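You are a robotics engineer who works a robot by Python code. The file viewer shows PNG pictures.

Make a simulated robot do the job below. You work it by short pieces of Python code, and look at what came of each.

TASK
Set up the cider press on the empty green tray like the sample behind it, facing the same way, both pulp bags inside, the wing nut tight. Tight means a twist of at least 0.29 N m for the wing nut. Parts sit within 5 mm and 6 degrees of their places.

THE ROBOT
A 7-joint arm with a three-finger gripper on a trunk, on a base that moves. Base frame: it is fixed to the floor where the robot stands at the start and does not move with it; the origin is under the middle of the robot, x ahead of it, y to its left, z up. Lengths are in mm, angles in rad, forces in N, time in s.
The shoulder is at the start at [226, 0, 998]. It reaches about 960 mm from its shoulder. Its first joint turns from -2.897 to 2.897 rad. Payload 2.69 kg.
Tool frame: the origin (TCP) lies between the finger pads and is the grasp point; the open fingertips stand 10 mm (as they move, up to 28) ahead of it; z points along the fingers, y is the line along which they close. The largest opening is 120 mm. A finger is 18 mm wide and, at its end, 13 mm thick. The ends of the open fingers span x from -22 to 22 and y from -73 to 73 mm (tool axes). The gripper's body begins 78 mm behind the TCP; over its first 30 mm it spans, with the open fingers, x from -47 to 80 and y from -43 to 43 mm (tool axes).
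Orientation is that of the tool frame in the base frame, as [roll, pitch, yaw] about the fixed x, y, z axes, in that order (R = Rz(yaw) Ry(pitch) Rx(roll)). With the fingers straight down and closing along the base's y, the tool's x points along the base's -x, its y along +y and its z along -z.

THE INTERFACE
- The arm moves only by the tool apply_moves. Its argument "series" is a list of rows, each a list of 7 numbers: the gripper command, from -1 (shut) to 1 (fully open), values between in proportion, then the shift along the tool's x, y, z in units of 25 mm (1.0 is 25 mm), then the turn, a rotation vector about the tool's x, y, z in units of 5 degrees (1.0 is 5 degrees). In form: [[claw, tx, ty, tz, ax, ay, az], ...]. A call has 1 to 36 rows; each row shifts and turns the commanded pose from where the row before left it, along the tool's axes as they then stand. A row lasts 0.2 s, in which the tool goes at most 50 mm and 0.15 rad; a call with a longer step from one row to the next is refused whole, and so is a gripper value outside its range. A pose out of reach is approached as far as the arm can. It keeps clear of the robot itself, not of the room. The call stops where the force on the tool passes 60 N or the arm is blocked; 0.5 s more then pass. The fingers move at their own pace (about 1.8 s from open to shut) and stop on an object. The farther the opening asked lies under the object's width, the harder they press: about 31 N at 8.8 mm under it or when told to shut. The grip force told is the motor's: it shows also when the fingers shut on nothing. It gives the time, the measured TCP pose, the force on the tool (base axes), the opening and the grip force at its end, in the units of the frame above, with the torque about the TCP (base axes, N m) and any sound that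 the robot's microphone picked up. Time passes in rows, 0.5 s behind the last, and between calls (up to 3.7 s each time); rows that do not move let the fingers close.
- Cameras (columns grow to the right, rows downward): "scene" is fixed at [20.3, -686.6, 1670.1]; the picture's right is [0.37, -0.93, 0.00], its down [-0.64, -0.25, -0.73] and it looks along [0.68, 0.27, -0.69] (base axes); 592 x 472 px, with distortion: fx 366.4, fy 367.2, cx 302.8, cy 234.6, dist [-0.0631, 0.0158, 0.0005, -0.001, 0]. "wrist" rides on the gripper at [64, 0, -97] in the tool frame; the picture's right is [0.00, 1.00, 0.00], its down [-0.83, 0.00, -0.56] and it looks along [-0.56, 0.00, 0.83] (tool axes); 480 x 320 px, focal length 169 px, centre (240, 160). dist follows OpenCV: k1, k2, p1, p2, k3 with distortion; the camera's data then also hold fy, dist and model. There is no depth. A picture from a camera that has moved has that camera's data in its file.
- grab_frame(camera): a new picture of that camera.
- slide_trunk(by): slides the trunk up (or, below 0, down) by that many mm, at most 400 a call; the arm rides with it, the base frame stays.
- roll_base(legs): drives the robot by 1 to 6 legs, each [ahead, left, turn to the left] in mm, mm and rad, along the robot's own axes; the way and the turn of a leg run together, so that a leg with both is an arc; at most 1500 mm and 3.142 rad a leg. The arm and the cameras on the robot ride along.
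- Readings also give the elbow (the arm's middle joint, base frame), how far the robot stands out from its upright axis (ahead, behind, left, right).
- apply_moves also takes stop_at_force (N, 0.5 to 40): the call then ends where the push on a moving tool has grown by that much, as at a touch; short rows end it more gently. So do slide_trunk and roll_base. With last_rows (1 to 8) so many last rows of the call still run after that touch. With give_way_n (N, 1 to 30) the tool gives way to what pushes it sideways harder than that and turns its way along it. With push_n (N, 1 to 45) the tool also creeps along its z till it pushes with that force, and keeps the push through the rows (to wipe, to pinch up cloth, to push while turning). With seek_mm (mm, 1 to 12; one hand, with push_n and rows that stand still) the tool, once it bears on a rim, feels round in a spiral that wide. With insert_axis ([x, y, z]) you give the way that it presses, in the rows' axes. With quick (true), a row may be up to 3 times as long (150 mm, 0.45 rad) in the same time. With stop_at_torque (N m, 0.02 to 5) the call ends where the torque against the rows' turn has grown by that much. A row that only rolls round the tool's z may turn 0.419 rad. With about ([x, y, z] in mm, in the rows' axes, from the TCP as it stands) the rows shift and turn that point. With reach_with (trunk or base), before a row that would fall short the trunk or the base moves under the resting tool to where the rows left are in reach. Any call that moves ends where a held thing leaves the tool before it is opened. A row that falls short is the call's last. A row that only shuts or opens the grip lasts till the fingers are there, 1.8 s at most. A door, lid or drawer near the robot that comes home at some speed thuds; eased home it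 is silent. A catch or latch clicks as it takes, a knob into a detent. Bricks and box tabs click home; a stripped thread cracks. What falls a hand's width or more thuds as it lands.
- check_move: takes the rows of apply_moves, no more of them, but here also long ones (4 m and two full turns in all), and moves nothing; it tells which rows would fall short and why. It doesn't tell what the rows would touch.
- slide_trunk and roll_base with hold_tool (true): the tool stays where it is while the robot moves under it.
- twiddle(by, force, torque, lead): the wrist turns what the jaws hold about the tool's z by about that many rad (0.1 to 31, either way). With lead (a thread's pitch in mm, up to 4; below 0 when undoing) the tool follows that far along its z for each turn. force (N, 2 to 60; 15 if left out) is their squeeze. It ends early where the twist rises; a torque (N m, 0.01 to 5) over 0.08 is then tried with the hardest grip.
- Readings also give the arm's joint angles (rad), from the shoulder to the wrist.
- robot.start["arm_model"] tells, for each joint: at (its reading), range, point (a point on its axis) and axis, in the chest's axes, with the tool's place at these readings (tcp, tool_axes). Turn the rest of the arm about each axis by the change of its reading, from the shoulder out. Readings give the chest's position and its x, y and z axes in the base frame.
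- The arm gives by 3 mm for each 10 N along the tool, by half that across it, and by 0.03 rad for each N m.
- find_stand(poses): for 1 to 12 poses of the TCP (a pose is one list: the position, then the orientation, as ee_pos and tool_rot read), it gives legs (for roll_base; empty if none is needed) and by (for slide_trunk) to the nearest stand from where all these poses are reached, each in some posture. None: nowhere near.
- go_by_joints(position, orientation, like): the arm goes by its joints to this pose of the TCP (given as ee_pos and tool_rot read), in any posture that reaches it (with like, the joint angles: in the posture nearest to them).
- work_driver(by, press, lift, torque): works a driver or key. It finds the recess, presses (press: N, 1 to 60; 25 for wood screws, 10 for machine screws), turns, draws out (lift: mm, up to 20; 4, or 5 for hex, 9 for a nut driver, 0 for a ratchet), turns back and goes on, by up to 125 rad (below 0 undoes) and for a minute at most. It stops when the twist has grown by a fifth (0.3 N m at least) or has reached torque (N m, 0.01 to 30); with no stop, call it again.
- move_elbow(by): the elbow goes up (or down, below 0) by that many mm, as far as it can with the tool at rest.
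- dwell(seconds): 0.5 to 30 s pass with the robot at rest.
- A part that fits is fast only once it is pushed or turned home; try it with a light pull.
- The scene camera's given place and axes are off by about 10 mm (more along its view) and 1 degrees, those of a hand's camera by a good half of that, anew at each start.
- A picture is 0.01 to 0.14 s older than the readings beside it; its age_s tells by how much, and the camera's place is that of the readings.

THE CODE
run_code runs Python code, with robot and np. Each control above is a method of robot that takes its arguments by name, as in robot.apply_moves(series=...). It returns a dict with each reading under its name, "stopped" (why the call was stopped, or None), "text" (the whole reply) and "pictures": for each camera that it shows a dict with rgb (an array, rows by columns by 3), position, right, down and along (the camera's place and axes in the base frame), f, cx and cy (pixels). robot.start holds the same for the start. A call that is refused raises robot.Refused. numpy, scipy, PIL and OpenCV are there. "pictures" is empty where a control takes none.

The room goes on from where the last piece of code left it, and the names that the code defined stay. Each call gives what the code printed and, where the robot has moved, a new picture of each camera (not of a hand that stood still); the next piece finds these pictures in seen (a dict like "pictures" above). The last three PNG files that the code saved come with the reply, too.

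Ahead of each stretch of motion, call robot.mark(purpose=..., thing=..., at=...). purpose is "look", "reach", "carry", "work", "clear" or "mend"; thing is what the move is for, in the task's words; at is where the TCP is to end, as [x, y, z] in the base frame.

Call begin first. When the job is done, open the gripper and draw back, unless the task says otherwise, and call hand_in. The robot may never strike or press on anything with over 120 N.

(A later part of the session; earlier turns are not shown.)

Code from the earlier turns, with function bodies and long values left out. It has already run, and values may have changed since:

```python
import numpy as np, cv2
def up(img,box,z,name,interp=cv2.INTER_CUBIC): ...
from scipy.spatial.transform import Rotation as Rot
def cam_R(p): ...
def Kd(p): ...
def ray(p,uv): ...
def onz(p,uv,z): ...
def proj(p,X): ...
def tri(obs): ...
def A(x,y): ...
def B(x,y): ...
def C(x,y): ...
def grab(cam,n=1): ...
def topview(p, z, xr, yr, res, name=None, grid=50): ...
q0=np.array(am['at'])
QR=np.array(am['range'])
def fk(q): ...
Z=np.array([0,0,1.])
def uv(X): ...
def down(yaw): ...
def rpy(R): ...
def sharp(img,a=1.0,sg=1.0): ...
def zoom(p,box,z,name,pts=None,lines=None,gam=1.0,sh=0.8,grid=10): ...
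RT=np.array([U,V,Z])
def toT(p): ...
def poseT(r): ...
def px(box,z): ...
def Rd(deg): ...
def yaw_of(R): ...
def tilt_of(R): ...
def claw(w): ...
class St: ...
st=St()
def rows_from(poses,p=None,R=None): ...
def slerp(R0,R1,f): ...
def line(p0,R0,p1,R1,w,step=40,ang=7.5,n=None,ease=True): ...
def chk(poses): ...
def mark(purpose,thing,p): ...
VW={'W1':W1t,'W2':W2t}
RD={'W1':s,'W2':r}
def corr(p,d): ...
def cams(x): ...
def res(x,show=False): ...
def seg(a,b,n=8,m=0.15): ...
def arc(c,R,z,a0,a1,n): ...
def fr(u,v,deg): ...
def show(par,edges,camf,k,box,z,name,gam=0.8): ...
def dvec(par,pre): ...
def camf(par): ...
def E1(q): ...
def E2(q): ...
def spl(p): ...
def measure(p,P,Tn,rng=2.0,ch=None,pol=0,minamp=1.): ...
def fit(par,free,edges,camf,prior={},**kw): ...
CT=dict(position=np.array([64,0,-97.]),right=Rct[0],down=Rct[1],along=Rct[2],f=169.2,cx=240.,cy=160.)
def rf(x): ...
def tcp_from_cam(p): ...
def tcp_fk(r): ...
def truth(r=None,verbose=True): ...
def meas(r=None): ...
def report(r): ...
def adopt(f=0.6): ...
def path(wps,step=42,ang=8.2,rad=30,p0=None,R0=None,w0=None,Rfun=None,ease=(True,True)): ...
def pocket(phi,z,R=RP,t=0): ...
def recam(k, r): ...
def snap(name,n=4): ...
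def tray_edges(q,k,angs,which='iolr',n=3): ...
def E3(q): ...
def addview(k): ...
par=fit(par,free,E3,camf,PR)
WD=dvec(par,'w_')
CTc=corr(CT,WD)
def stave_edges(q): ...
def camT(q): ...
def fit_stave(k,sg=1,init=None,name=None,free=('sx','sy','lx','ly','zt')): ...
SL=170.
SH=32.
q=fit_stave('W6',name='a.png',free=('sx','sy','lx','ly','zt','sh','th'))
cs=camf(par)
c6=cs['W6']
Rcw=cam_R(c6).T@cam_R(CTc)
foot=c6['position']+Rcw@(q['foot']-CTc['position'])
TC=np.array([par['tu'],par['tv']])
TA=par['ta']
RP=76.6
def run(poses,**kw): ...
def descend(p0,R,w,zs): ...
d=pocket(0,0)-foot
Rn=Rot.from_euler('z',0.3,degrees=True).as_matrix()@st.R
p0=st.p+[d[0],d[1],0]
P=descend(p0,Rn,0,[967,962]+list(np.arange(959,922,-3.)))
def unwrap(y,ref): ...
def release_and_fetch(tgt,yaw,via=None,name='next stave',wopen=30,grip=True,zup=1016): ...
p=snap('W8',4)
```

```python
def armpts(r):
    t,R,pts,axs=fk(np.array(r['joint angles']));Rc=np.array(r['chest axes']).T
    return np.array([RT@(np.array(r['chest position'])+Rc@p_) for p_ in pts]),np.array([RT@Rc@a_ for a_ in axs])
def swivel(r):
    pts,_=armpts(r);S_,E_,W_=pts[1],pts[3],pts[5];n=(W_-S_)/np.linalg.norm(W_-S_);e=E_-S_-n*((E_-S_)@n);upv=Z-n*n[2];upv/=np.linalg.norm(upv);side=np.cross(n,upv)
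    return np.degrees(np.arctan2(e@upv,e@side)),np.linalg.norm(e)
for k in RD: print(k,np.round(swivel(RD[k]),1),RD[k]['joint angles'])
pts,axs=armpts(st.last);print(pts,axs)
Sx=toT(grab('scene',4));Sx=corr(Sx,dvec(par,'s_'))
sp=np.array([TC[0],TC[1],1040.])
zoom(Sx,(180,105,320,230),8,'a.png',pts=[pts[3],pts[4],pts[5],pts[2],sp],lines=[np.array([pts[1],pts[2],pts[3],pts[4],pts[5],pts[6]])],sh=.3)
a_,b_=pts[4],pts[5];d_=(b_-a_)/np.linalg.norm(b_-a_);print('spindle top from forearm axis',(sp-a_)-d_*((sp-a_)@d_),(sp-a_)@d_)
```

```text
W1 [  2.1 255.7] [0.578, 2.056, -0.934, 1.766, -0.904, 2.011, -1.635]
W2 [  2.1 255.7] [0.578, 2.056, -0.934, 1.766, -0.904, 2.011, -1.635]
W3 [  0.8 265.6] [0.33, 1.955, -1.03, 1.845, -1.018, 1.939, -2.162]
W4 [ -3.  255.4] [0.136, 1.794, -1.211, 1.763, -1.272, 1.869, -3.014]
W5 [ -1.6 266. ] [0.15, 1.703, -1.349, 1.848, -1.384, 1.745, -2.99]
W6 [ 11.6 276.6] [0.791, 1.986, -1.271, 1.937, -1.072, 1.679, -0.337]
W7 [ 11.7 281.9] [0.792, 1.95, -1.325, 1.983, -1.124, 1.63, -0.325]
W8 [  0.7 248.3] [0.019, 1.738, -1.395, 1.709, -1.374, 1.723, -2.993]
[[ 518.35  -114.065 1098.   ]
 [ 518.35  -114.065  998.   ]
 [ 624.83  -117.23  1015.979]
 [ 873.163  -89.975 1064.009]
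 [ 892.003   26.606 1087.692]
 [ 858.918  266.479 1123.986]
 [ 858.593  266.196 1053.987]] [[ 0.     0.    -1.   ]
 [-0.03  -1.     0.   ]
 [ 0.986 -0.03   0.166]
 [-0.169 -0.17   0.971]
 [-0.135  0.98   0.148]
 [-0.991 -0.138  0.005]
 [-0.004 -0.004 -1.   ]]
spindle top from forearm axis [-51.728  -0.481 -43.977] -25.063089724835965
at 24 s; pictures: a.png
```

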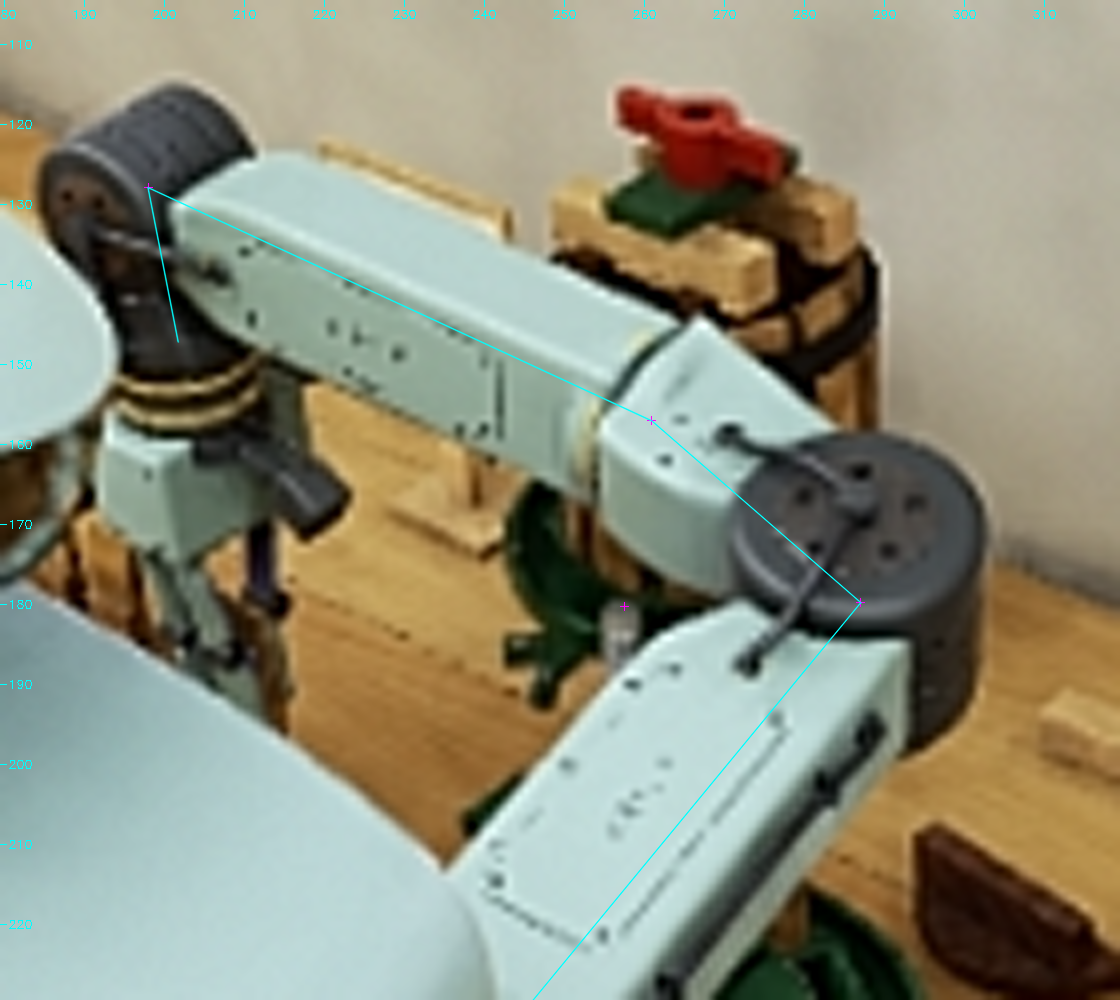

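```python
q8=fit_stave('W8');print(q8['foot'])
mark('carry','second stave',st.p+[0,0,38])
r=robot.slide_trunk(by=38);st.last=r;st.p=st.p+[0,0,38];report(r)
r=robot.move_elbow(by=90);st.last=r;report(r);print(swivel(r))
p=snap('W9',4);q=fit_stave('W9',name='a.png');print(q['foot'])
```

```text
sx=2.53(0.19)  sy=0.81(0.07)  lx=0.04(0.09)  ly=-0.21(0.10)  zt=-34.80(0.33)
edges 8 off: []
[  2.622   0.321 135.198]
t 25.5 stop None | p [858.9 265.3 925.9] yaw 269.46 tilt [-0.23 -0.24] | err [-0.1  1.  -0.1] [-0.24  0.23 -0.24] | F [ 0.2 -0.1 -0.6] M [ 0.01 -0.04  0.  ] | w 14.1 31.0
   q [0.023, 1.752, -1.4, 1.709, -1.361, 1.716, -2.997] elbow [ 874.  -92. 1105.] trunk [-613.0, 1.0]
t 26.1 stop None | p [859.2 265.6 926.6] yaw 269.41 tilt [-0.12 -0.22] | err [0.2 1.3 0.6] [-0.22  0.12 -0.29] | F [ 0.5 -0.7 -1. ] M [0. 0. 0.] | w 14.1 30.9
   q [0.03, 1.796, -1.445, 1.712, -1.326, 1.663, -3.005] elbow [ 873.  -94. 1121.] trunk [-613.0, 1.0]
   >> out of reach, approached as far as the arm can: row 1
(np.float64(5.226105966702196), np.float64(248.74136848734588))
sx=2.39(0.16)  sy=0.82(0.07)  lx=0.13(0.08)  ly=-0.20(0.09)  zt=-34.42(0.24)
edges 8 off: ['W9/in:-0.34', 'W9/out:0.54']
[  2.693   0.349 135.585]
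at 26 s; pictures: scene, wrist, a.png
```

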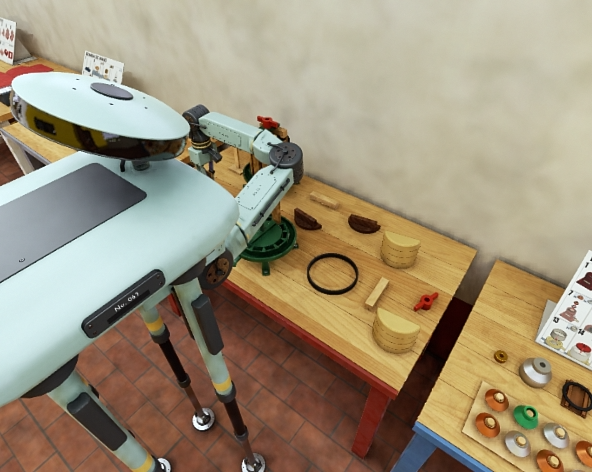

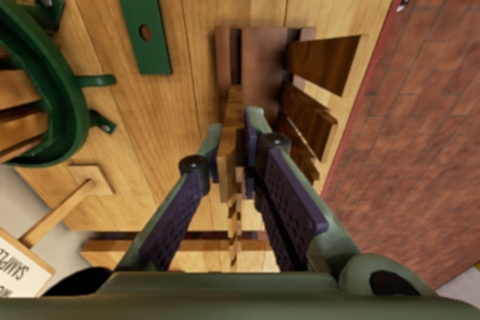

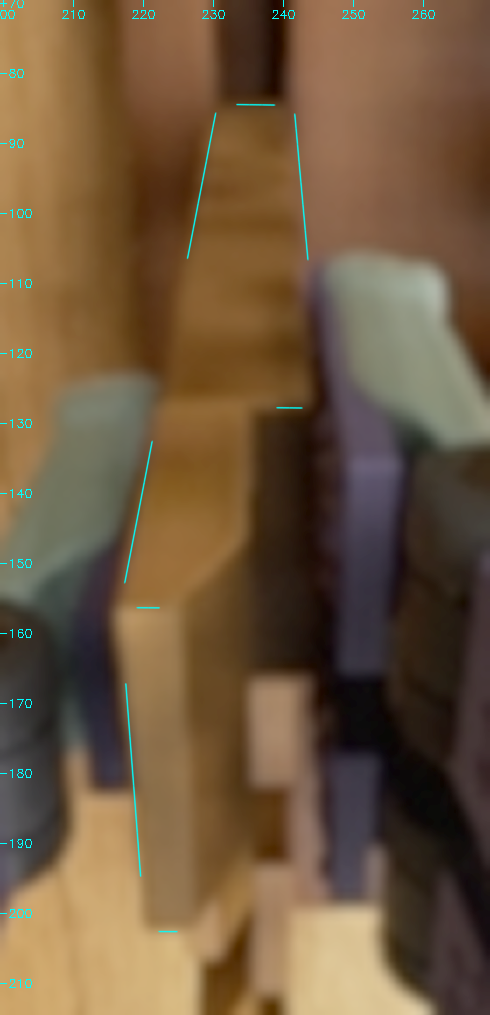

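```python
def place_pose(phi,sg,foot,z):
    yaw=phi+TA+90*sg;R=Rd(yaw);p=pocket(phi,z)-(R@foot)*[1,1,0];return p,yaw
adopt(.5)
pp,yw=place_pose(30,1,q['foot'],970)
g=st.p.copy();y0=unwrap(yaw_of(st.R),st.yaw)
P=path([(g,y0,0),([g[0]+2,g[1]-12,984],y0,0),([872,170,987],y0-45,0),(pocket(30,985,t=28),yw+4,0),(pp,yw,0)],rad=[35,30,14])
print(len(P));chk(P)
mark('carry','second stave',[pp[0],pp[1],939])
r=run(P);st.yaw=yw
r=robot.move_elbow(by=70);st.last=r;report(r);print(swivel(r))
p=snap('W10',6); zoom(p,(100,0,310,170),6,'a.png',grid=10,gam=.7)
```

```text
21
every row is in reach
t 30.8 stop None | p [911.3  35.2 968.3] yaw 119.97 tilt [-0.07  0.18] | err [ 0.5 -2.  -1.7] [0.18 0.07 0.03] | F [ 0.1  0.2 -0.3] M [-0.02  0.    0.04] | w 14.1 31.4
   q [0.693, 1.908, -1.326, 1.986, -1.162, 1.644, -0.754] elbow [ 797. -304. 1165.] trunk [-613.0, 1.0]
t 31.6 stop None | p [910.1  36.1 968.3] yaw 120.14 tilt [-0.11  0.12] | err [-0.7 -1.1 -1.7] [0.12 0.11 0.2 ] | F [-0.5  0.1 -0.7] M [ 0.05 -0.04 -0.02] | w 14.1 30.9
   q [0.731, 2.11, -1.443, 1.986, -1.025, 1.463, -0.848] elbow [ 767. -299. 1224.] trunk [-613.0, 1.0]
(np.float64(23.535308410159207), np.float64(282.27217614248576))
at 32 s; pictures: scene, wrist, a.png
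```

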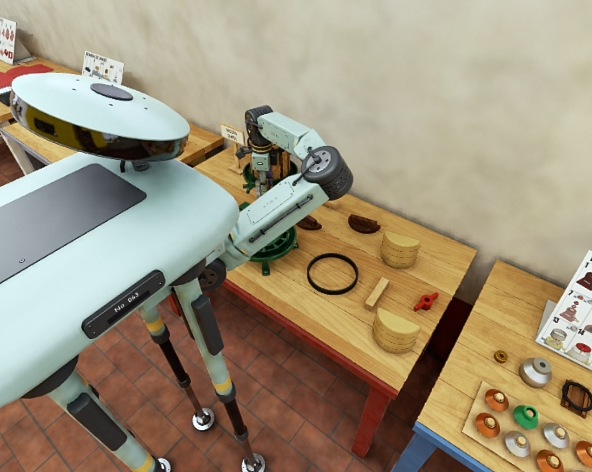

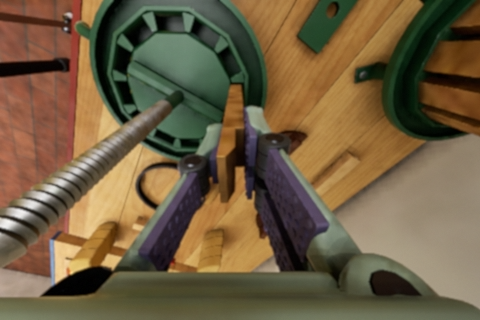

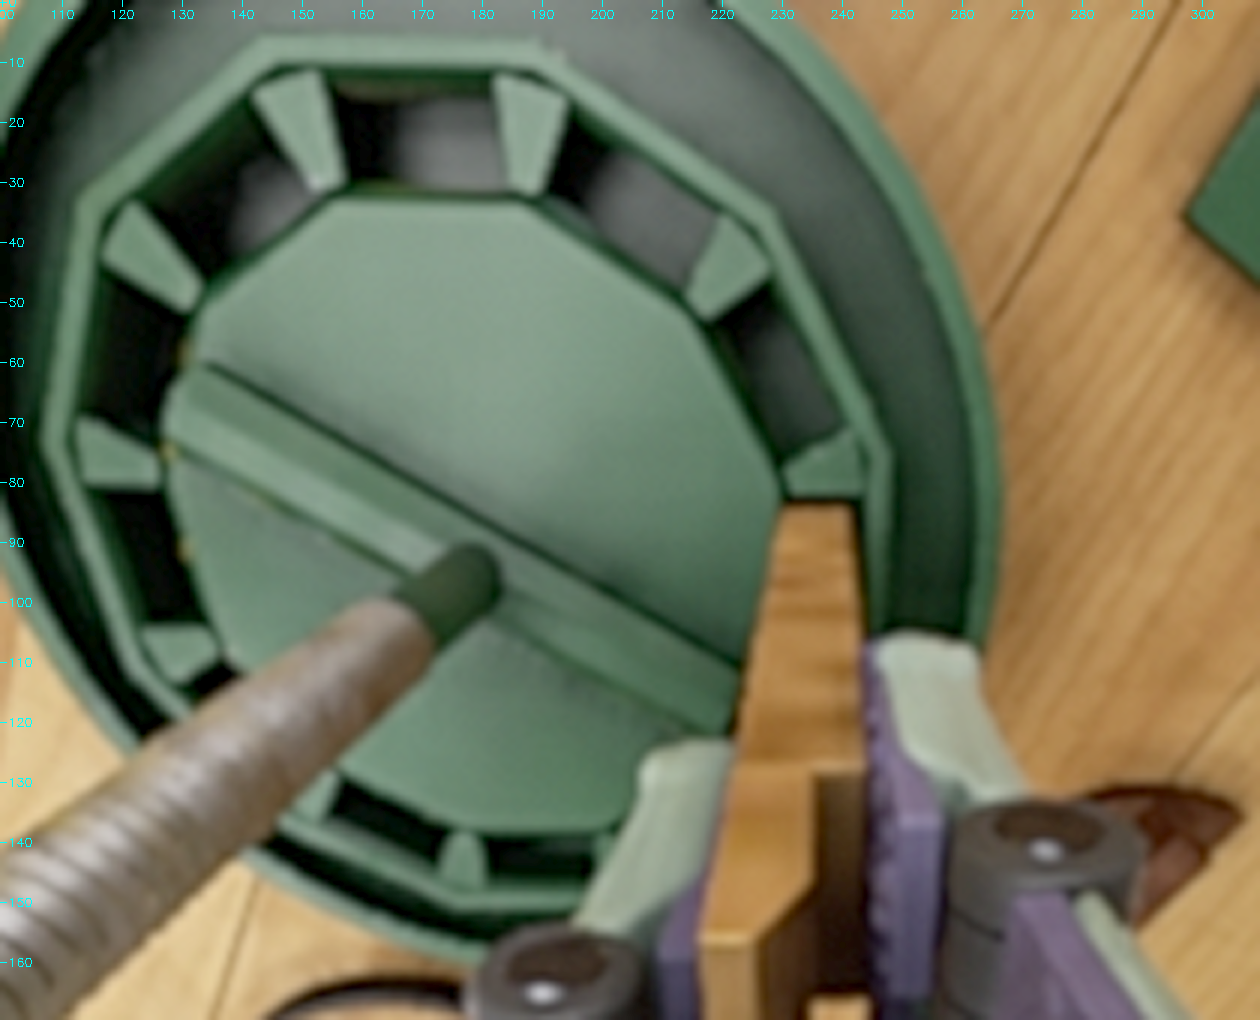

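```python
def hover_fit(k,phi,sg,filled,name=None):
    p=VW[k]
    def cf(q):
        c_=corr(p,WD);Rr=Rot.from_rotvec(np.radians([q['ra'],q['rb'],q['rc']])).as_matrix()
        c_['position']=p['tp']+Rr@(c_['position']-p['tp'])+[q['du'],q['dv'],q['dz']]
        for a_ in ('right','down','along'): c_[a_]=Rr@c_[a_]
        return {k:c_}
    angs=[(phi+sg*30*i)%360 for i in range(1,7)];angs=[a_ for a_ in angs if a_ not in filled]
    def ed(q):
        E=tray_edges(par,k,angs)
        if (phi+sg*30)%360 not in filled: E+=tray_edges(par,k,[phi],'l' if sg>0 else 'r')*3
        return E
    q=dict(du=0.,dv=0.,dz=0.,ra=0.,rb=0.,rc=0.)
    q=fit(q,list(q),ed,cf,dict(du=(0,1.5),dv=(0,1.5),dz=(0,.7),ra=(0,.06),rb=(0,.06),rc=(0,.15)),rngs=(2,1.3,1))
    qs=fit_stave(k,sg)
    c_=cf(q)[k];Rcw=cam_R(c_).T@cam_R(CTc);foot=c_['position']+Rcw@(qs['foot']-CTc['position'])
    d=pocket(phi,par['tz'])-foot;a_=np.radians(phi+TA);dy=(phi+TA+90*sg-yaw_of(Rcw)+180)%360-180
    print('foot in tool',qs['foot'].round(2),'| need radial %.2f tang %.2f dz %.1f dyaw %.2f'%(d[0]*np.cos(a_)+d[1]*np.sin(a_),-d[0]*np.sin(a_)+d[1]*np.cos(a_),d[2],dy))
    if name:
        box=(100,0,310,215) if sg>0 else (170,0,380,215)
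        L=[P for (_,_,(P,_),_) in ed(q)]+[c_['position']+(P-CTc['position'])@Rcw.T for (_,_,(P,_),_) in stave_edges(qs)]
        zoom(c_,box,5,name,lines=L,gam=.7,sh=0)
    return d,dy,qs
d,dy,q=hover_fit('W10',30,1,[0],'a.png')
```

```text
du=0.56(0.26)  dv=0.03(0.24)  dz=-0.89(0.33)  ra=0.05(0.08)  rb=-0.06(0.10)  rc=0.06(0.05)
edges 27 off: ['W10/90i:0.36', 'W10/120i:0.59', 'W10/120r:-0.40', 'W10/150i:0.63', 'W10/180i:-0.60']
sx=1.90(0.15)  sy=0.38(0.06)  lx=0.23(0.07)  ly=-0.44(0.08)  zt=-33.93(0.22)
edges 8 off: []
foot in tool [  2.44  -0.66 136.07] | need radial 1.58 tang 0.69 dz -10.0 dyaw -0.26
at 32 s; pictures: a.png
```

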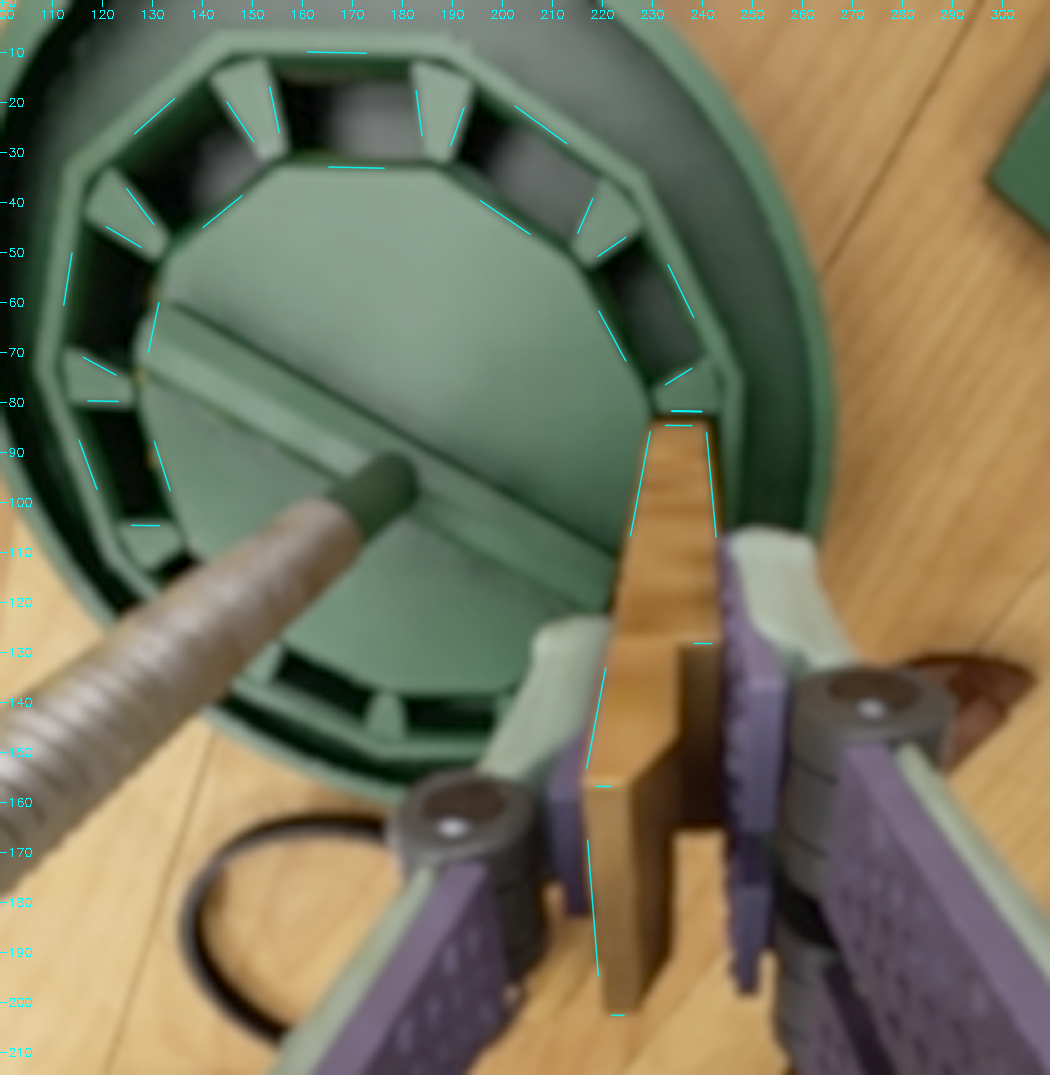

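```python
def insert(d,dy,qs):
    Rn=Rot.from_euler('z',dy,degrees=True).as_matrix()@st.R
    sh_=(Rn-st.R)@qs['foot'];p0=st.p+[d[0]-sh_[0],d[1]-sh_[1],0];z0=st.p[2];zr=z0+d[2]
    zs=[z0+d[2]*.4,zr+2]+list(np.arange(zr-2,zr-26,-4.))
    r=run(descend(p0,Rn,0,zs),stop_at_force=5)
    fz=st.mp[2]-qs['foot'][2];print('foot z %.1f (seated about 803.8)'%fz);return fz
fz=insert(d,dy,q)
p=snap('W11',3); zoom(p,(170,50,310,160),7,'a.png',grid=10,gam=.7)
```

```text
t 34.0 stop stopped in row 8: the force on the tool changed by as much as was asked; the commanded pose now lies on the row's line, as far along as the tool got | p [912.1  37.7 940.1] yaw 119.61 tilt [-0.14  0.02] | err [ 0.3 -0.8  2.1] [ 0.02  0.14 -0.07] | F [-0.1  0.2 -0.1] M [-0.    0.05 -0.02] | w 14.1 30.5
   q [0.689, 1.909, -1.4, 2.014, -1.19, 1.573, -0.744] elbow [ 800. -304. 1160.] trunk [-613.0, 0.0]
   >> stopped in row 8: the force on the tool changed by as much as was asked; the commanded pose now lies on the row's line, as far along as the tool got
foot z 804.0 (seated about 803.8)
at 34 s; pictures: scene, wrist, a.png
```

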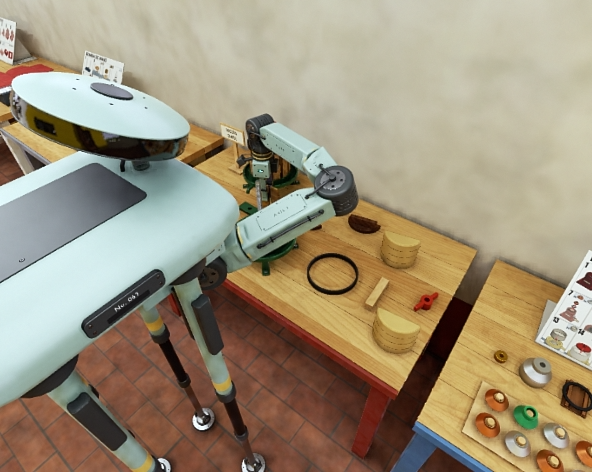

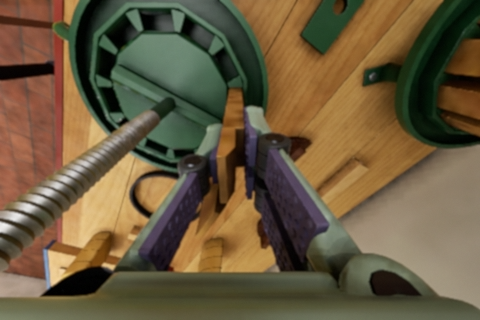

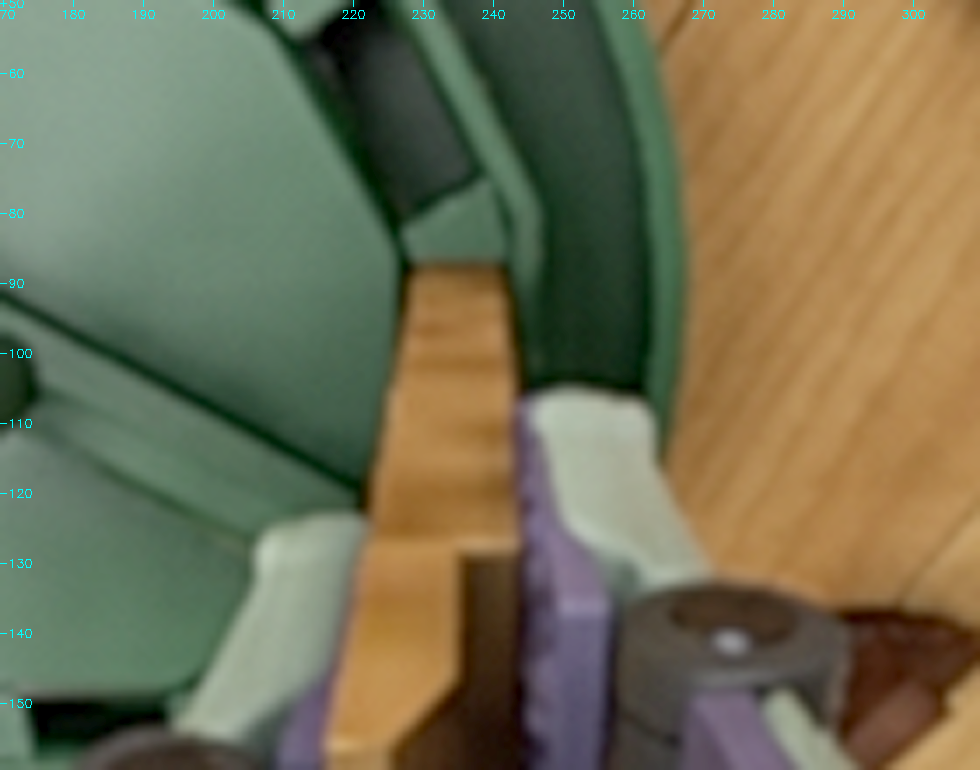

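```python
def jac(q):
    t,R,pts,axs=fk(q);return np.vstack([np.cross(axs,t-pts).T,axs.T*200])
def nullv(q):
    n=np.linalg.svd(jac(q))[2][-1];return n*np.sign(n[1]) 
hist=[('W1',RD['W1']['joint angles']),('W3',RD['W3']['joint angles']),('W6',RD['W6']['joint angles']),('W7',RD['W7']['joint angles']),('pre10',[0.693,1.908,-1.326,1.986,-1.162,1.644,-0.754]),('W11',RD['W11']['joint angles']),('W10',RD['W10']['joint angles']),('W8',RD['W8']['joint angles']),('W5',RD['W5']['joint angles'])]
mid=QR.mean(1);half=(QR[:,1]-QR[:,0])/2
for k,qq in hist:
    qq=np.array(qq);n=nullv(qq);print(k,n.round(2),'to start %.3f'%(n@(qq-q0)),'no q7 %.3f'%(n[:6]@(qq-q0)[:6]),'mid %.3f'%(n@((qq-mid)/half**2)),'mid4 %.3f'%(n@(((qq-mid)/half)**3/half)))
print(swivel(RD['W11']))
o=robot.check_move(series=rows_from([(st.p+[0,0,80],st.R,30)]));print(o)
```

```text
W1 [ 0.41  0.49 -0.31  0.    0.32 -0.48 -0.41] to start -0.000 no q7 0.000 mid 0.149 mid4 0.027
W3 [ 0.34  0.52 -0.33  0.    0.34 -0.52 -0.34] to start 0.075 no q7 -0.106 mid 0.132 mid4 0.023
W6 [ 0.2   0.58 -0.34  0.    0.38 -0.53 -0.29] to start -0.152 no q7 0.226 mid 0.134 mid4 0.103
W7 [ 0.16  0.59 -0.34  0.    0.38 -0.55 -0.26] to start -0.116 no q7 0.228 mid 0.128 mid4 0.100
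pre10 [ 0.16  0.59 -0.34  0.    0.38 -0.56 -0.24] to start -0.041 no q7 0.172 mid 0.122 mid4 0.074
W11 [ 0.11  0.6  -0.35  0.    0.38 -0.56 -0.22] to start 0.022 no q7 0.222 mid 0.131 mid4 0.097
W10 [ 0.09  0.59 -0.34  0.    0.42 -0.51 -0.31] to start 0.202 no q7 0.446 mid 0.218 mid4 0.243
W8 [ 0.1   0.53 -0.45  0.    0.45 -0.53 -0.11] to start 0.071 no q7 -0.075 mid 0.068 mid4 0.011
W5 [ 0.13  0.56 -0.42  0.    0.41 -0.56 -0.11] to start 0.018 no q7 -0.128 mid 0.053 mid4 -0.015
(np.float64(11.830964501176583), np.float64(285.4157214769233))
{'stopped': None, 'text': 'every row is in reach', 'every row is in reach': '', 'pictures': {}}
at 34 s; pictures: scene, wrist
```

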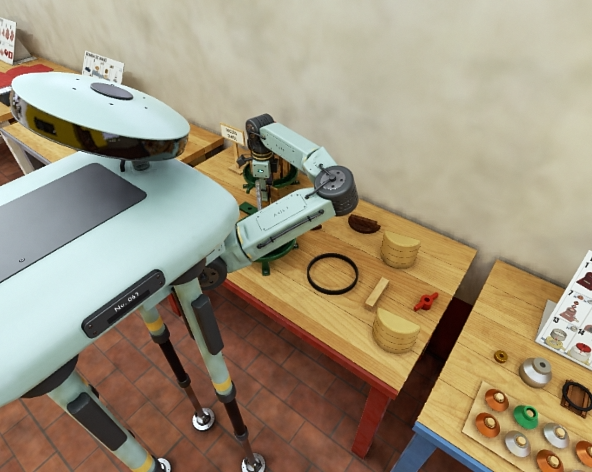

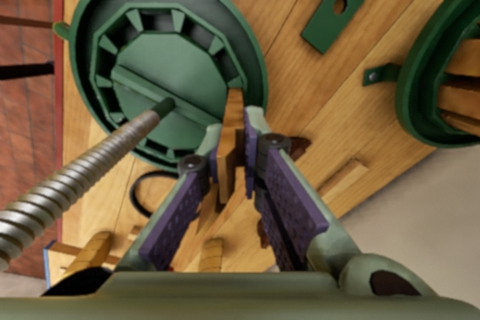

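```python
def chest_of(r): return RT@np.array(r['chest position']),RT@np.array(r['chest axes']).T
CH=chest_of(st.last)
def ik(p,R,qi,ch=None,bias=.13,it=40):
    cp,cR=CH if ch is None else ch
    pc=cR.T@(p-cp);Rc=cR.T@R;q=np.array(qi,float)
    for i in range(it):
        t,Rq,_,_=fk(q);e=np.r_[pc-t,200*Rot.from_matrix(Rc@Rq.T).as_rotvec()];J=jac(q)
        dq=J.T@np.linalg.solve(J@J.T+4*np.eye(6),e);n=nullv(q)
        g=n@((q-mid)/half**2)-bias
        lim=np.maximum(q-(QR[:,1]-.01),0)+np.minimum(q-(QR[:,0]+.01),0)
        dn=np.clip(-g*2.0-3*(n@lim)/max(.05,(n**2)@(lim!=0)) *.3*(lim!=0).any(),-.1,.1)
        dq=dq+n*dn;q=q+dq*min(1,.4/np.abs(dq).max())
        if np.abs(dq).max()<2e-4:break
    return q,np.linalg.norm(e)
def links(q,ch=None):
    cp,cR=CH if ch is None else ch
    t,R,pts,axs=fk(q);return pts@cR.T+cp,axs@cR.T
def segdist(P,a,b):
    d=b-a;t=np.clip((P-a)@d/(d@d),0,1);return np.linalg.norm(P-a-t[:,None]*d,axis=1)
def cyl(c,R,z0,z1,n=16):
    t=np.linspace(0,2*np.pi,n,endpoint=False);return np.array([[c[0]+R*np.cos(a_),c[1]+R*np.sin(a_),z] for a_ in t for z in np.linspace(z0,z1,4)])
SC=np.array([1150.,240.])
OB={'spindle':cyl(TC,7,980,1040,6),'basket':cyl(TC,85,900,975),'sample':np.vstack([cyl(SC,85,900,1020),cyl(SC,45,1020,1060)]),'rack':np.array([[u_,v_,922] for u_ in (790,860) for v_ in range(200,480,30)])}
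def clear(q,ch=None):
    pts,axs=links(q,ch);out={}
    for n,P in OB.items():
        d=[segdist(P,pts[1],pts[3])-56,segdist(P,pts[3]-axs[3]*25,pts[3]+axs[3]*25)-56,segdist(P,pts[3],pts[4])-54,segdist(P,pts[4],pts[5])-52]
        out[n]=int(np.min(d))
    return pts[3].round(0),out
qn=np.array(st.last['joint angles'])
print('check',ik(st.p,st.R,qn)[0])
for nm,u_,v_ in [('b2',859,310),('b3',859,357),('b4',859,403),('b5',859,450),('f0',788,218),('f1',788,264),('f3',788,357),('f5',788,450)]:
    for yaw in (90,270):
        qi=qn.copy();qi[6]=-2.6 if yaw==270 else 0
        qq,e=ik(np.array([u_,v_,888.]),Rd(yaw),qi);print(nm,yaw,qq.round(2),round(e,1),*clear(qq))
```

```text
check [ 0.692  1.909 -1.396  2.015 -1.192  1.576 -0.746]
b2 90 [-0.09  1.9  -1.67  1.61 -1.24  1.47  0.09] 0.0 [ 856.  -51. 1149.] {'spindle': 43, 'basket': 86, 'sample': 176, 'rack': 149}
b2 270 [-0.09  1.77 -1.54  1.61 -1.37  1.6  -3.02] 0.0 [ 868.  -51. 1107.] {'spindle': 11, 'basket': 55, 'sample': 168, 'rack': 146}
b3 90 [-0.23  1.89 -1.71  1.44 -1.24  1.48  0.06] 0.0 [ 846.   -4. 1143.] {'spindle': 24, 'basket': 79, 'sample': 177, 'rack': 149}
b3 270 [-0.23  1.75 -1.55  1.44 -1.4   1.62 -3.05] 0.0 [ 857.   -4. 1100.] {'spindle': -18, 'basket': 49, 'sample': 165, 'rack': 142}
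b4 90 [-0.38  1.87 -1.75  1.25 -1.23  1.5   0.01] 0.0 [ 829.   43. 1137.] {'spindle': 24, 'basket': 76, 'sample': 182, 'rack': 149}
b4 270 [-0.37  1.73 -1.55  1.25 -1.43  1.64 -3.1 ] 0.0 [ 840.   43. 1093.] {'spindle': -9, 'basket': 45, 'sample': 166, 'rack': 134}
b5 90 [-0.55  1.85 -1.81  1.01 -1.21  1.53 -0.07] 0.0 [ 801.   93. 1127.] {'spindle': 53, 'basket': 72, 'sample': 194, 'rack': 149}
b5 270 [-0.53  1.72 -1.56  1.01 -1.45  1.66 -3.18] 0.0 [ 811.   93. 1088.] {'spindle': 38, 'basket': 33, 'sample': 178, 'rack': 121}
f0 90 [ 0.16  1.93 -1.55  2.04 -1.24  1.43  0.28] 0.0 [ 856. -135. 1164.] {'spindle': 62, 'basket': 109, 'sample': 240, 'rack': 149}
f0 270 [ 0.15  1.81 -1.48  2.04 -1.32  1.55 -2.82] 0.0 [ 869. -135. 1124.] {'spindle': 37, 'basket': 80, 'sample': 234, 'rack': 149}
f1 90 [ 0.02  1.93 -1.59  1.91 -1.24  1.44  0.29] 0.0 [ 857.  -89. 1160.] {'spindle': 63, 'basket': 97, 'sample': 230, 'rack': 149}
f1 270 [ 0.02  1.81 -1.51  1.91 -1.32  1.54 -2.82] 0.0 [ 869.  -89. 1124.] {'spindle': 35, 'basket': 69, 'sample': 221, 'rack': 149}
f3 90 [-0.25  1.91 -1.67  1.61 -1.24  1.46  0.24] 0.0 [ 842.    0. 1150.] {'spindle': 30, 'basket': 83, 'sample': 217, 'rack': 149}
f3 270 [-0.24  1.82 -1.58  1.61 -1.33  1.55 -2.87] 0.0 [ 851.    1. 1122.] {'spindle': 2, 'basket': 64, 'sample': 204, 'rack': 149}
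f5 90 [-0.53  1.87 -1.76  1.22 -1.22  1.5   0.13] 0.0 [ 801.   89. 1136.] {'spindle': 56, 'basket': 81, 'sample': 221, 'rack': 149}
f5 270 [-0.52  1.81 -1.66  1.22 -1.32  1.57 -2.99] 0.0 [ 807.   89. 1116.] {'spindle': 44, 'basket': 61, 'sample': 210, 'rack': 147}
at 34 s; pictures: none, as the robot has not moved
```

```python
def cam(k): return corr(VW[k],WD)
pos={('b',i):[866,217.5+46.2*i] for i in range(6)};pos.update({('f',i):[795.3,218+46.2*i] for i in range(6)})
def stave_lines(u_,v_):
    z=922;return [np.array([[u_,v_-15,z],[u_,v_+15,z],[u_-3.6,v_+15,z],[u_-3.6,v_-15,z],[u_,v_-15,z]]),np.array([[u_-8,v_-15,889.5],[u_-14,v_-15,889.5],[u_-14,v_+15,889.5],[u_-8,v_+15,889.5]])]
L=sum([stave_lines(*pos[k]) for k in pos],[])
zoom(camf(par)['W2'],(315,35,480,110),9,'a.png',lines=L,sh=.5)
zoom(cam('W1'),(155,180,275,240),10,'b.png',lines=L,sh=.5)
zoom(cam('W9'),(215,20,375,270),5,'c.png',lines=sum([stave_lines(*pos[k]) for k in pos if k not in (('b',0),('b',1))],[]),sh=.5,gam=.7)
```

```text
at 34 s; pictures: a.png, b.png, c.png
```

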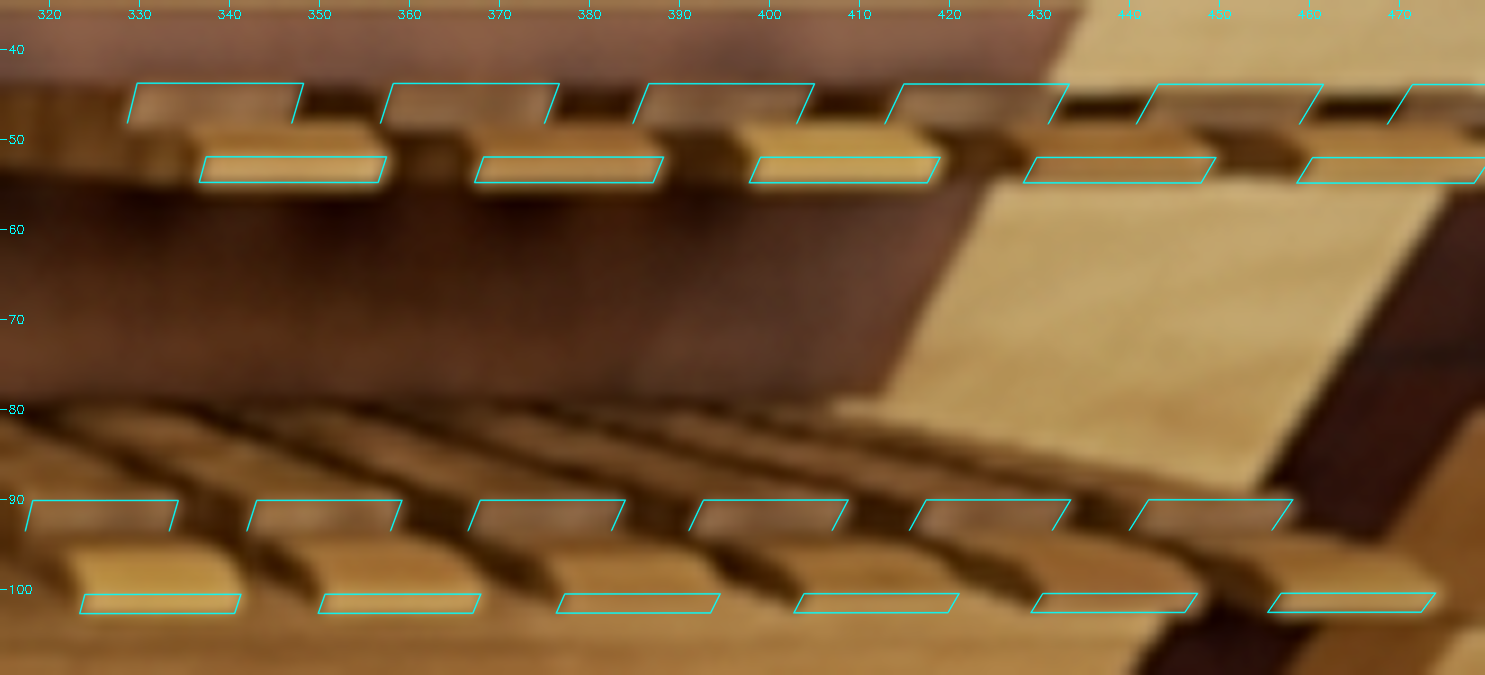

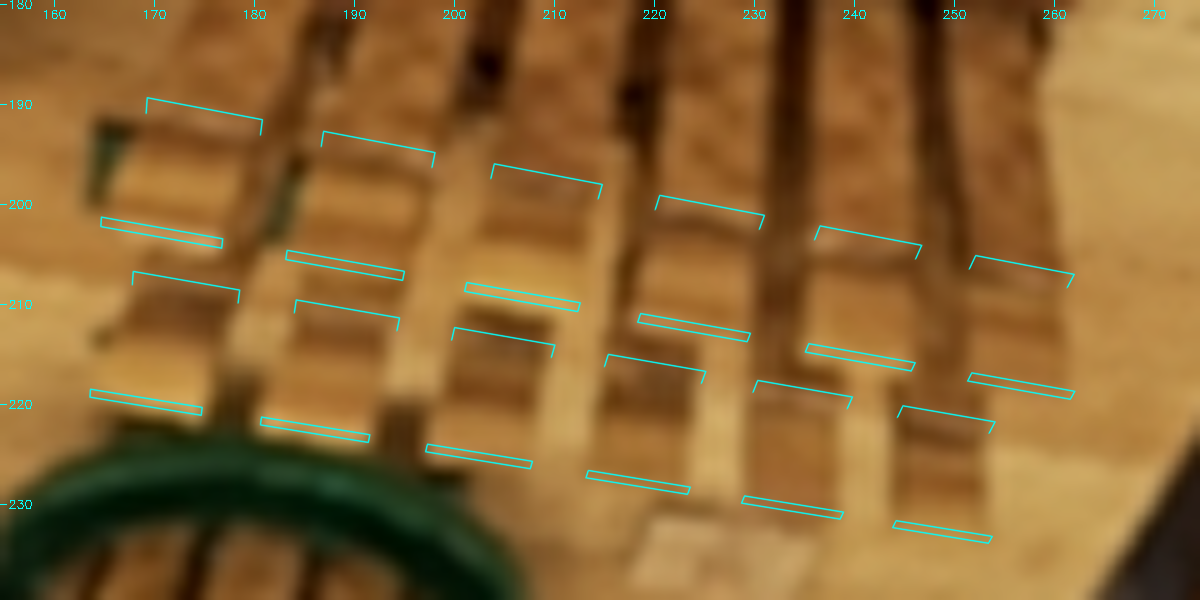

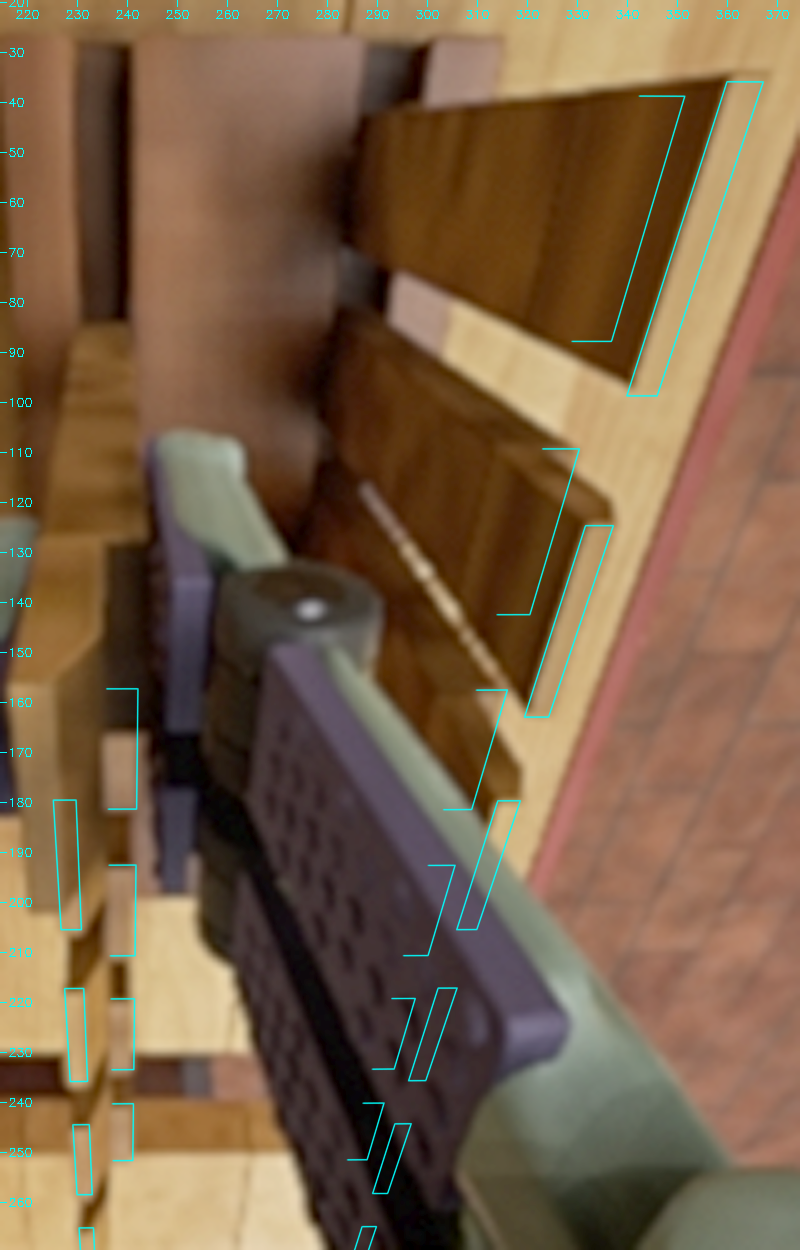

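```python
def rackpos(row,i,sg=-1,z=890.):
    return np.array([859. if row=='b' else 788.3,217.3+46*i+(3.5 if sg<0 else 0),z])
r=release_and_fetch(rackpos('b',2),89.8,via=[([895,130,1028],110)],name='third stave')
print(clear(np.array(r['joint angles'])))
p=snap('W12',4);q=fit_stave('W12',-1,dict(sx=-3.5,zt=-32.4));print(q['foot'])
show(q,stave_edges,camT,'W12',(190,60,290,215),7,'a.png',gam=.7)
```

```text
14 rows
t 38.3 stop None | p [857.7 313.7 890.2] yaw 89.54 tilt [-0.19  0.04] | err [-1.3  0.9  0.2] [ 0.04  0.19 -0.26] | F [ 0.7 -0.8  0.7] M [ 0.01 -0.04  0.  ] | w 14.1 31.0
   q [-0.099, 1.847, -1.609, 1.595, -1.292, 1.525, 0.11] elbow [ 860.  -47. 1133.] trunk [-613.0, 0.0]
(array([ 861.,  -48., 1132.]), {'spindle': 27, 'basket': 74, 'sample': 174, 'rack': 152})
sx=-4.60(0.28)  sy=0.98(0.08)  lx=-0.30(0.13)  ly=0.85(0.09)  zt=-32.87(0.32)
edges 8 off: ['W12/in:-0.32', 'W12/out:0.78', 'W12/sh:0.66']
[ -5.321   3.002 137.128]
at 38 s; pictures: scene, wrist, a.png
```

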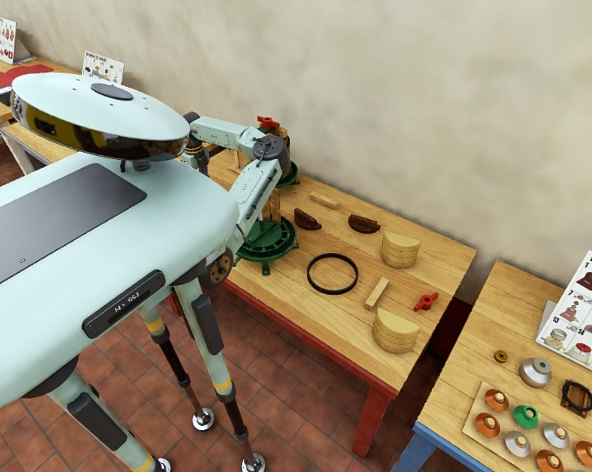

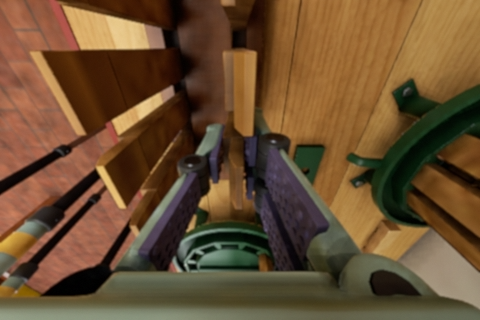

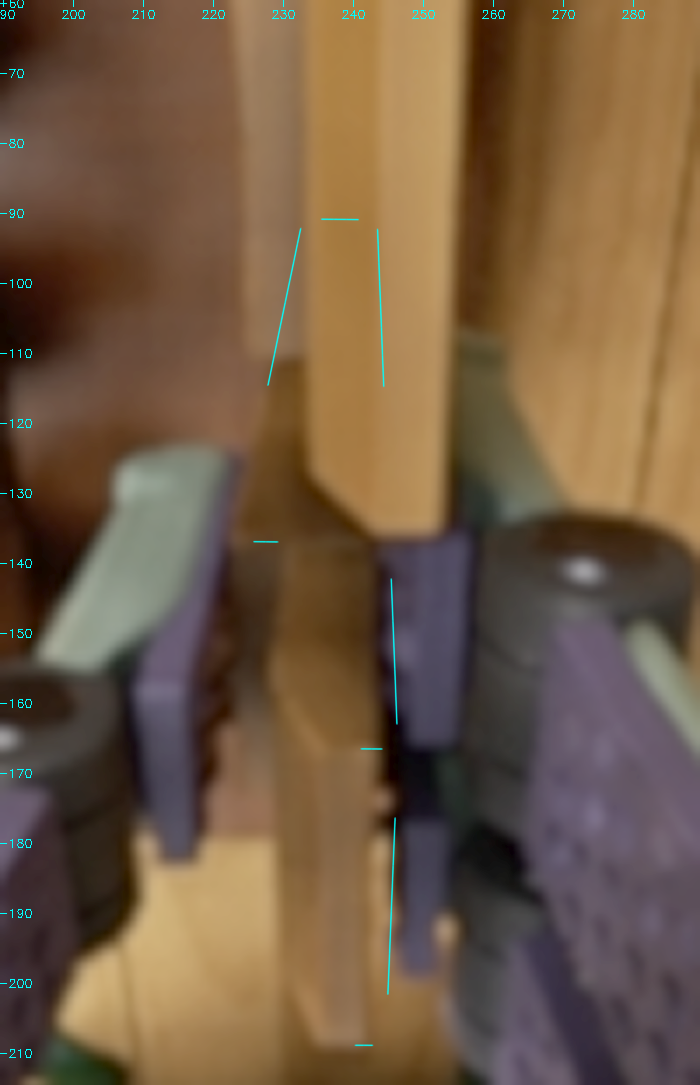

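```python
ft=np.array([-4.5,0,137.5])
pp,yw=place_pose(330,-1,ft,970)
qi=np.array(r['joint angles']);qi[6]=-2.8;qq,e=ik(pp,Rd(yw),qi);print(qq,clear(qq))
adopt(.4)
g=st.p.copy();y0=unwrap(yaw_of(st.R),st.yaw)
P=path([(g,y0,0),([g[0]+3,g[1]-12,987],y0,0),([900,215,989],y0+28,0),(pocket(35,989,R=150),y0+85,0),(pocket(-18,987,R=140),yw-10,0),(pocket(330,984,R=100,t=-12),yw,0),(pp,yw,0)],rad=[35,40,50,30,12])
print(len(P));o=chk(P)
```

```text
[ 0.878  1.794 -1.228  2.062 -1.206  1.756 -2.941] (array([ 764., -363., 1127.]), {'spindle': 127, 'basket': 166, 'sample': 288, 'rack': 322})
22
every row is in reach
at 38 s; pictures: scene, wrist
```

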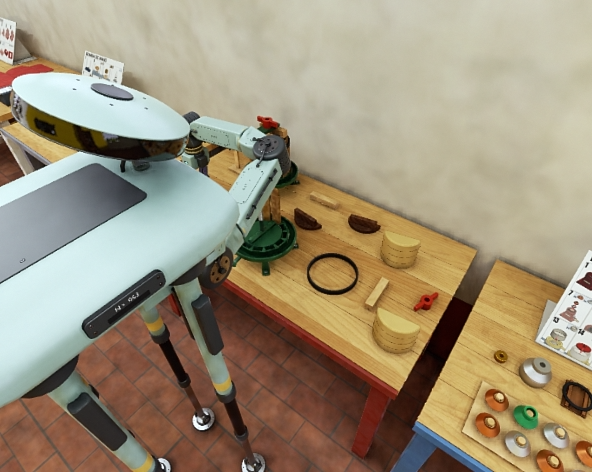

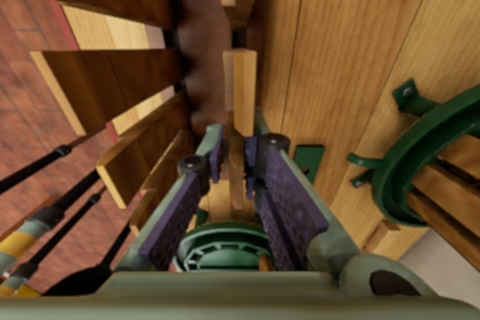

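```python
def boxpts(lo,hi,st_=5):
    ax=[np.linspace(l,h,max(2,int(np.ceil((h-l)/st_))+1)) for l,h in zip(lo,hi)]
    G=np.stack(np.meshgrid(*ax,indexing='ij'),-1).reshape(-1,3)
    m=np.zeros(len(G),bool)
    for i in range(3): m|=(G[:,i]==ax[i][0])|(G[:,i]==ax[i][-1])
    return G[m]
def hand_pts(w):
    h=w/2;tip=27 if w<70 else 27-(w-70)*17/50;Ps=[]
    for sgn,xr in ((-1,(-9,9)),(1,(-22,22))):
        def bx(y0,y1,z0,z1,xx=0,s_=4): 
            a_,b_=sorted((sgn*y0,sgn*y1));return boxpts((xr[0]-xx,a_,z0),(xr[1]+xx,b_,z1),s_)
        Ps.append(bx(h,h+13,tip-45,tip));Ps.append(bx(h+2,h+24,tip-58,tip-34,1))
        for f in np.linspace(0,1,6):
            yc=(h+13)*(1-f)+33*f;zc=(tip-46)*(1-f)-80*f;Ps.append(bx(yc-11,yc+11,zc-3,zc+3,0,8))
    Ps.append(boxpts((-47,-43,-108),(80,43,-78),9));Ps.append(boxpts((-50,-50,-170),(85,50,-108),14))
    return np.vstack(Ps)
def sd_box(P,c,ang,hx,hy,z0,z1):
    c_,s_=np.cos(np.radians(ang)),np.sin(np.radians(ang));d=P[:,:2]-c[:2]
    q_=np.stack([np.abs(d[:,0]*c_+d[:,1]*s_)-hx,np.abs(-d[:,0]*s_+d[:,1]*c_)-hy,np.abs(P[:,2]-(z0+z1)/2)-(z1-z0)/2],1)
    return np.linalg.norm(np.maximum(q_,0),axis=1)+np.minimum(q_.max(1),0)
def sd_cyl(P,c,R,z0,z1):
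    q_=np.stack([np.linalg.norm(P[:,:2]-c[:2],axis=1)-R,np.abs(P[:,2]-(z0+z1)/2)-(z1-z0)/2],1)
    return np.linalg.norm(np.maximum(q_,0),axis=1)+np.minimum(q_.max(1),0)
filled=[0,30];inrack=[('b',i) for i in (3,4,5)]+[('f',i) for i in range(6)]
def obstacles():
    O={'spindle':lambda P:sd_cyl(P,TC,8.5,820,1041),'sample':lambda P:np.minimum(sd_cyl(P,SC,90,745,1062),sd_cyl(P,SC,122,745,815))}
    for a_ in filled: O['s%d'%a_]=lambda P,a_=a_:np.minimum(sd_box(P,pocket(a_,0),a_,7,15,804,942),sd_box(P,pocket(a_,0,R=RP-3),a_,4,15,942,974))
    for k in inrack: O['%s%d'%k]=lambda P,k=k:sd_box(P,rackpos(*k,sg=1),0,7,15,752,922)
    return O
def sweep(P,held=None,O=None,start=True,thr=25):
    O=obstacles() if O is None else O;seq=([(st.p,st.R,P[0][2])] if start else [])+list(P);best={}
    for i in range(len(seq)-1):
        w=max(seq[i+1][2],14 if held is not None else 0);H=hand_pts(w)
        if held is not None: H=np.vstack([H,held])
        for f in (.34,.67,1):
            p_=seq[i][0]*(1-f)+seq[i+1][0]*f;R_=slerp(seq[i][1],seq[i+1][1],f);Wp=p_+H@R_.T
            for n,fn in O.items():
                d_=fn(Wp).min()
                if d_<best.get(n,(1e9,))[0]: best[n]=(round(float(d_),1),i+1)
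    print('clearance',{k:v for k,v in best.items() if v[0]<thr});return best
def stave_pts(ft): return boxpts((ft[0]-15,-7,ft[2]-170),(ft[0]+15,7,ft[2]),6)
O=obstacles();O['tray']=lambda P:np.minimum(sd_cyl(P,TC,93,745,822),sd_cyl(P,TC,120,745,813));O['rib']=lambda P:sd_box(P,TC,0,66,9,820,836)
b=sweep(P,stave_pts(ft),O)
if min(v[0] for v in b.values())>1.5:
    mark('carry','third stave',[pp[0],pp[1],941]);r=run(P);st.yaw=yw
    p=snap('W13',6);zoom(p,(170,0,380,215),5,'a.png',gam=.7)
```

```text
clearance {'spindle': (24.7, 22), 's0': (4.5, 22), 'b3': (5.4, 1), 'tray': (10.5, 22), 'rib': (12.8, 22)}
t 43.2 stop None | p [907.9 -40.1 969.9] yaw 240.07 tilt [ 0.15 -0.09] | err [ 0.5  0.4 -0.1] [-0.09 -0.15  0.13] | F [0.3 0.3 0. ] M [-0.03 -0.01 -0.02] | w 14.1 31.4
   q [0.869, 1.768, -1.22, 2.068, -1.227, 1.775, -2.93] elbow [ 768. -365. 1121.] trunk [-613.0, 0.0]
at 43 s; pictures: scene, wrist, a.png
```

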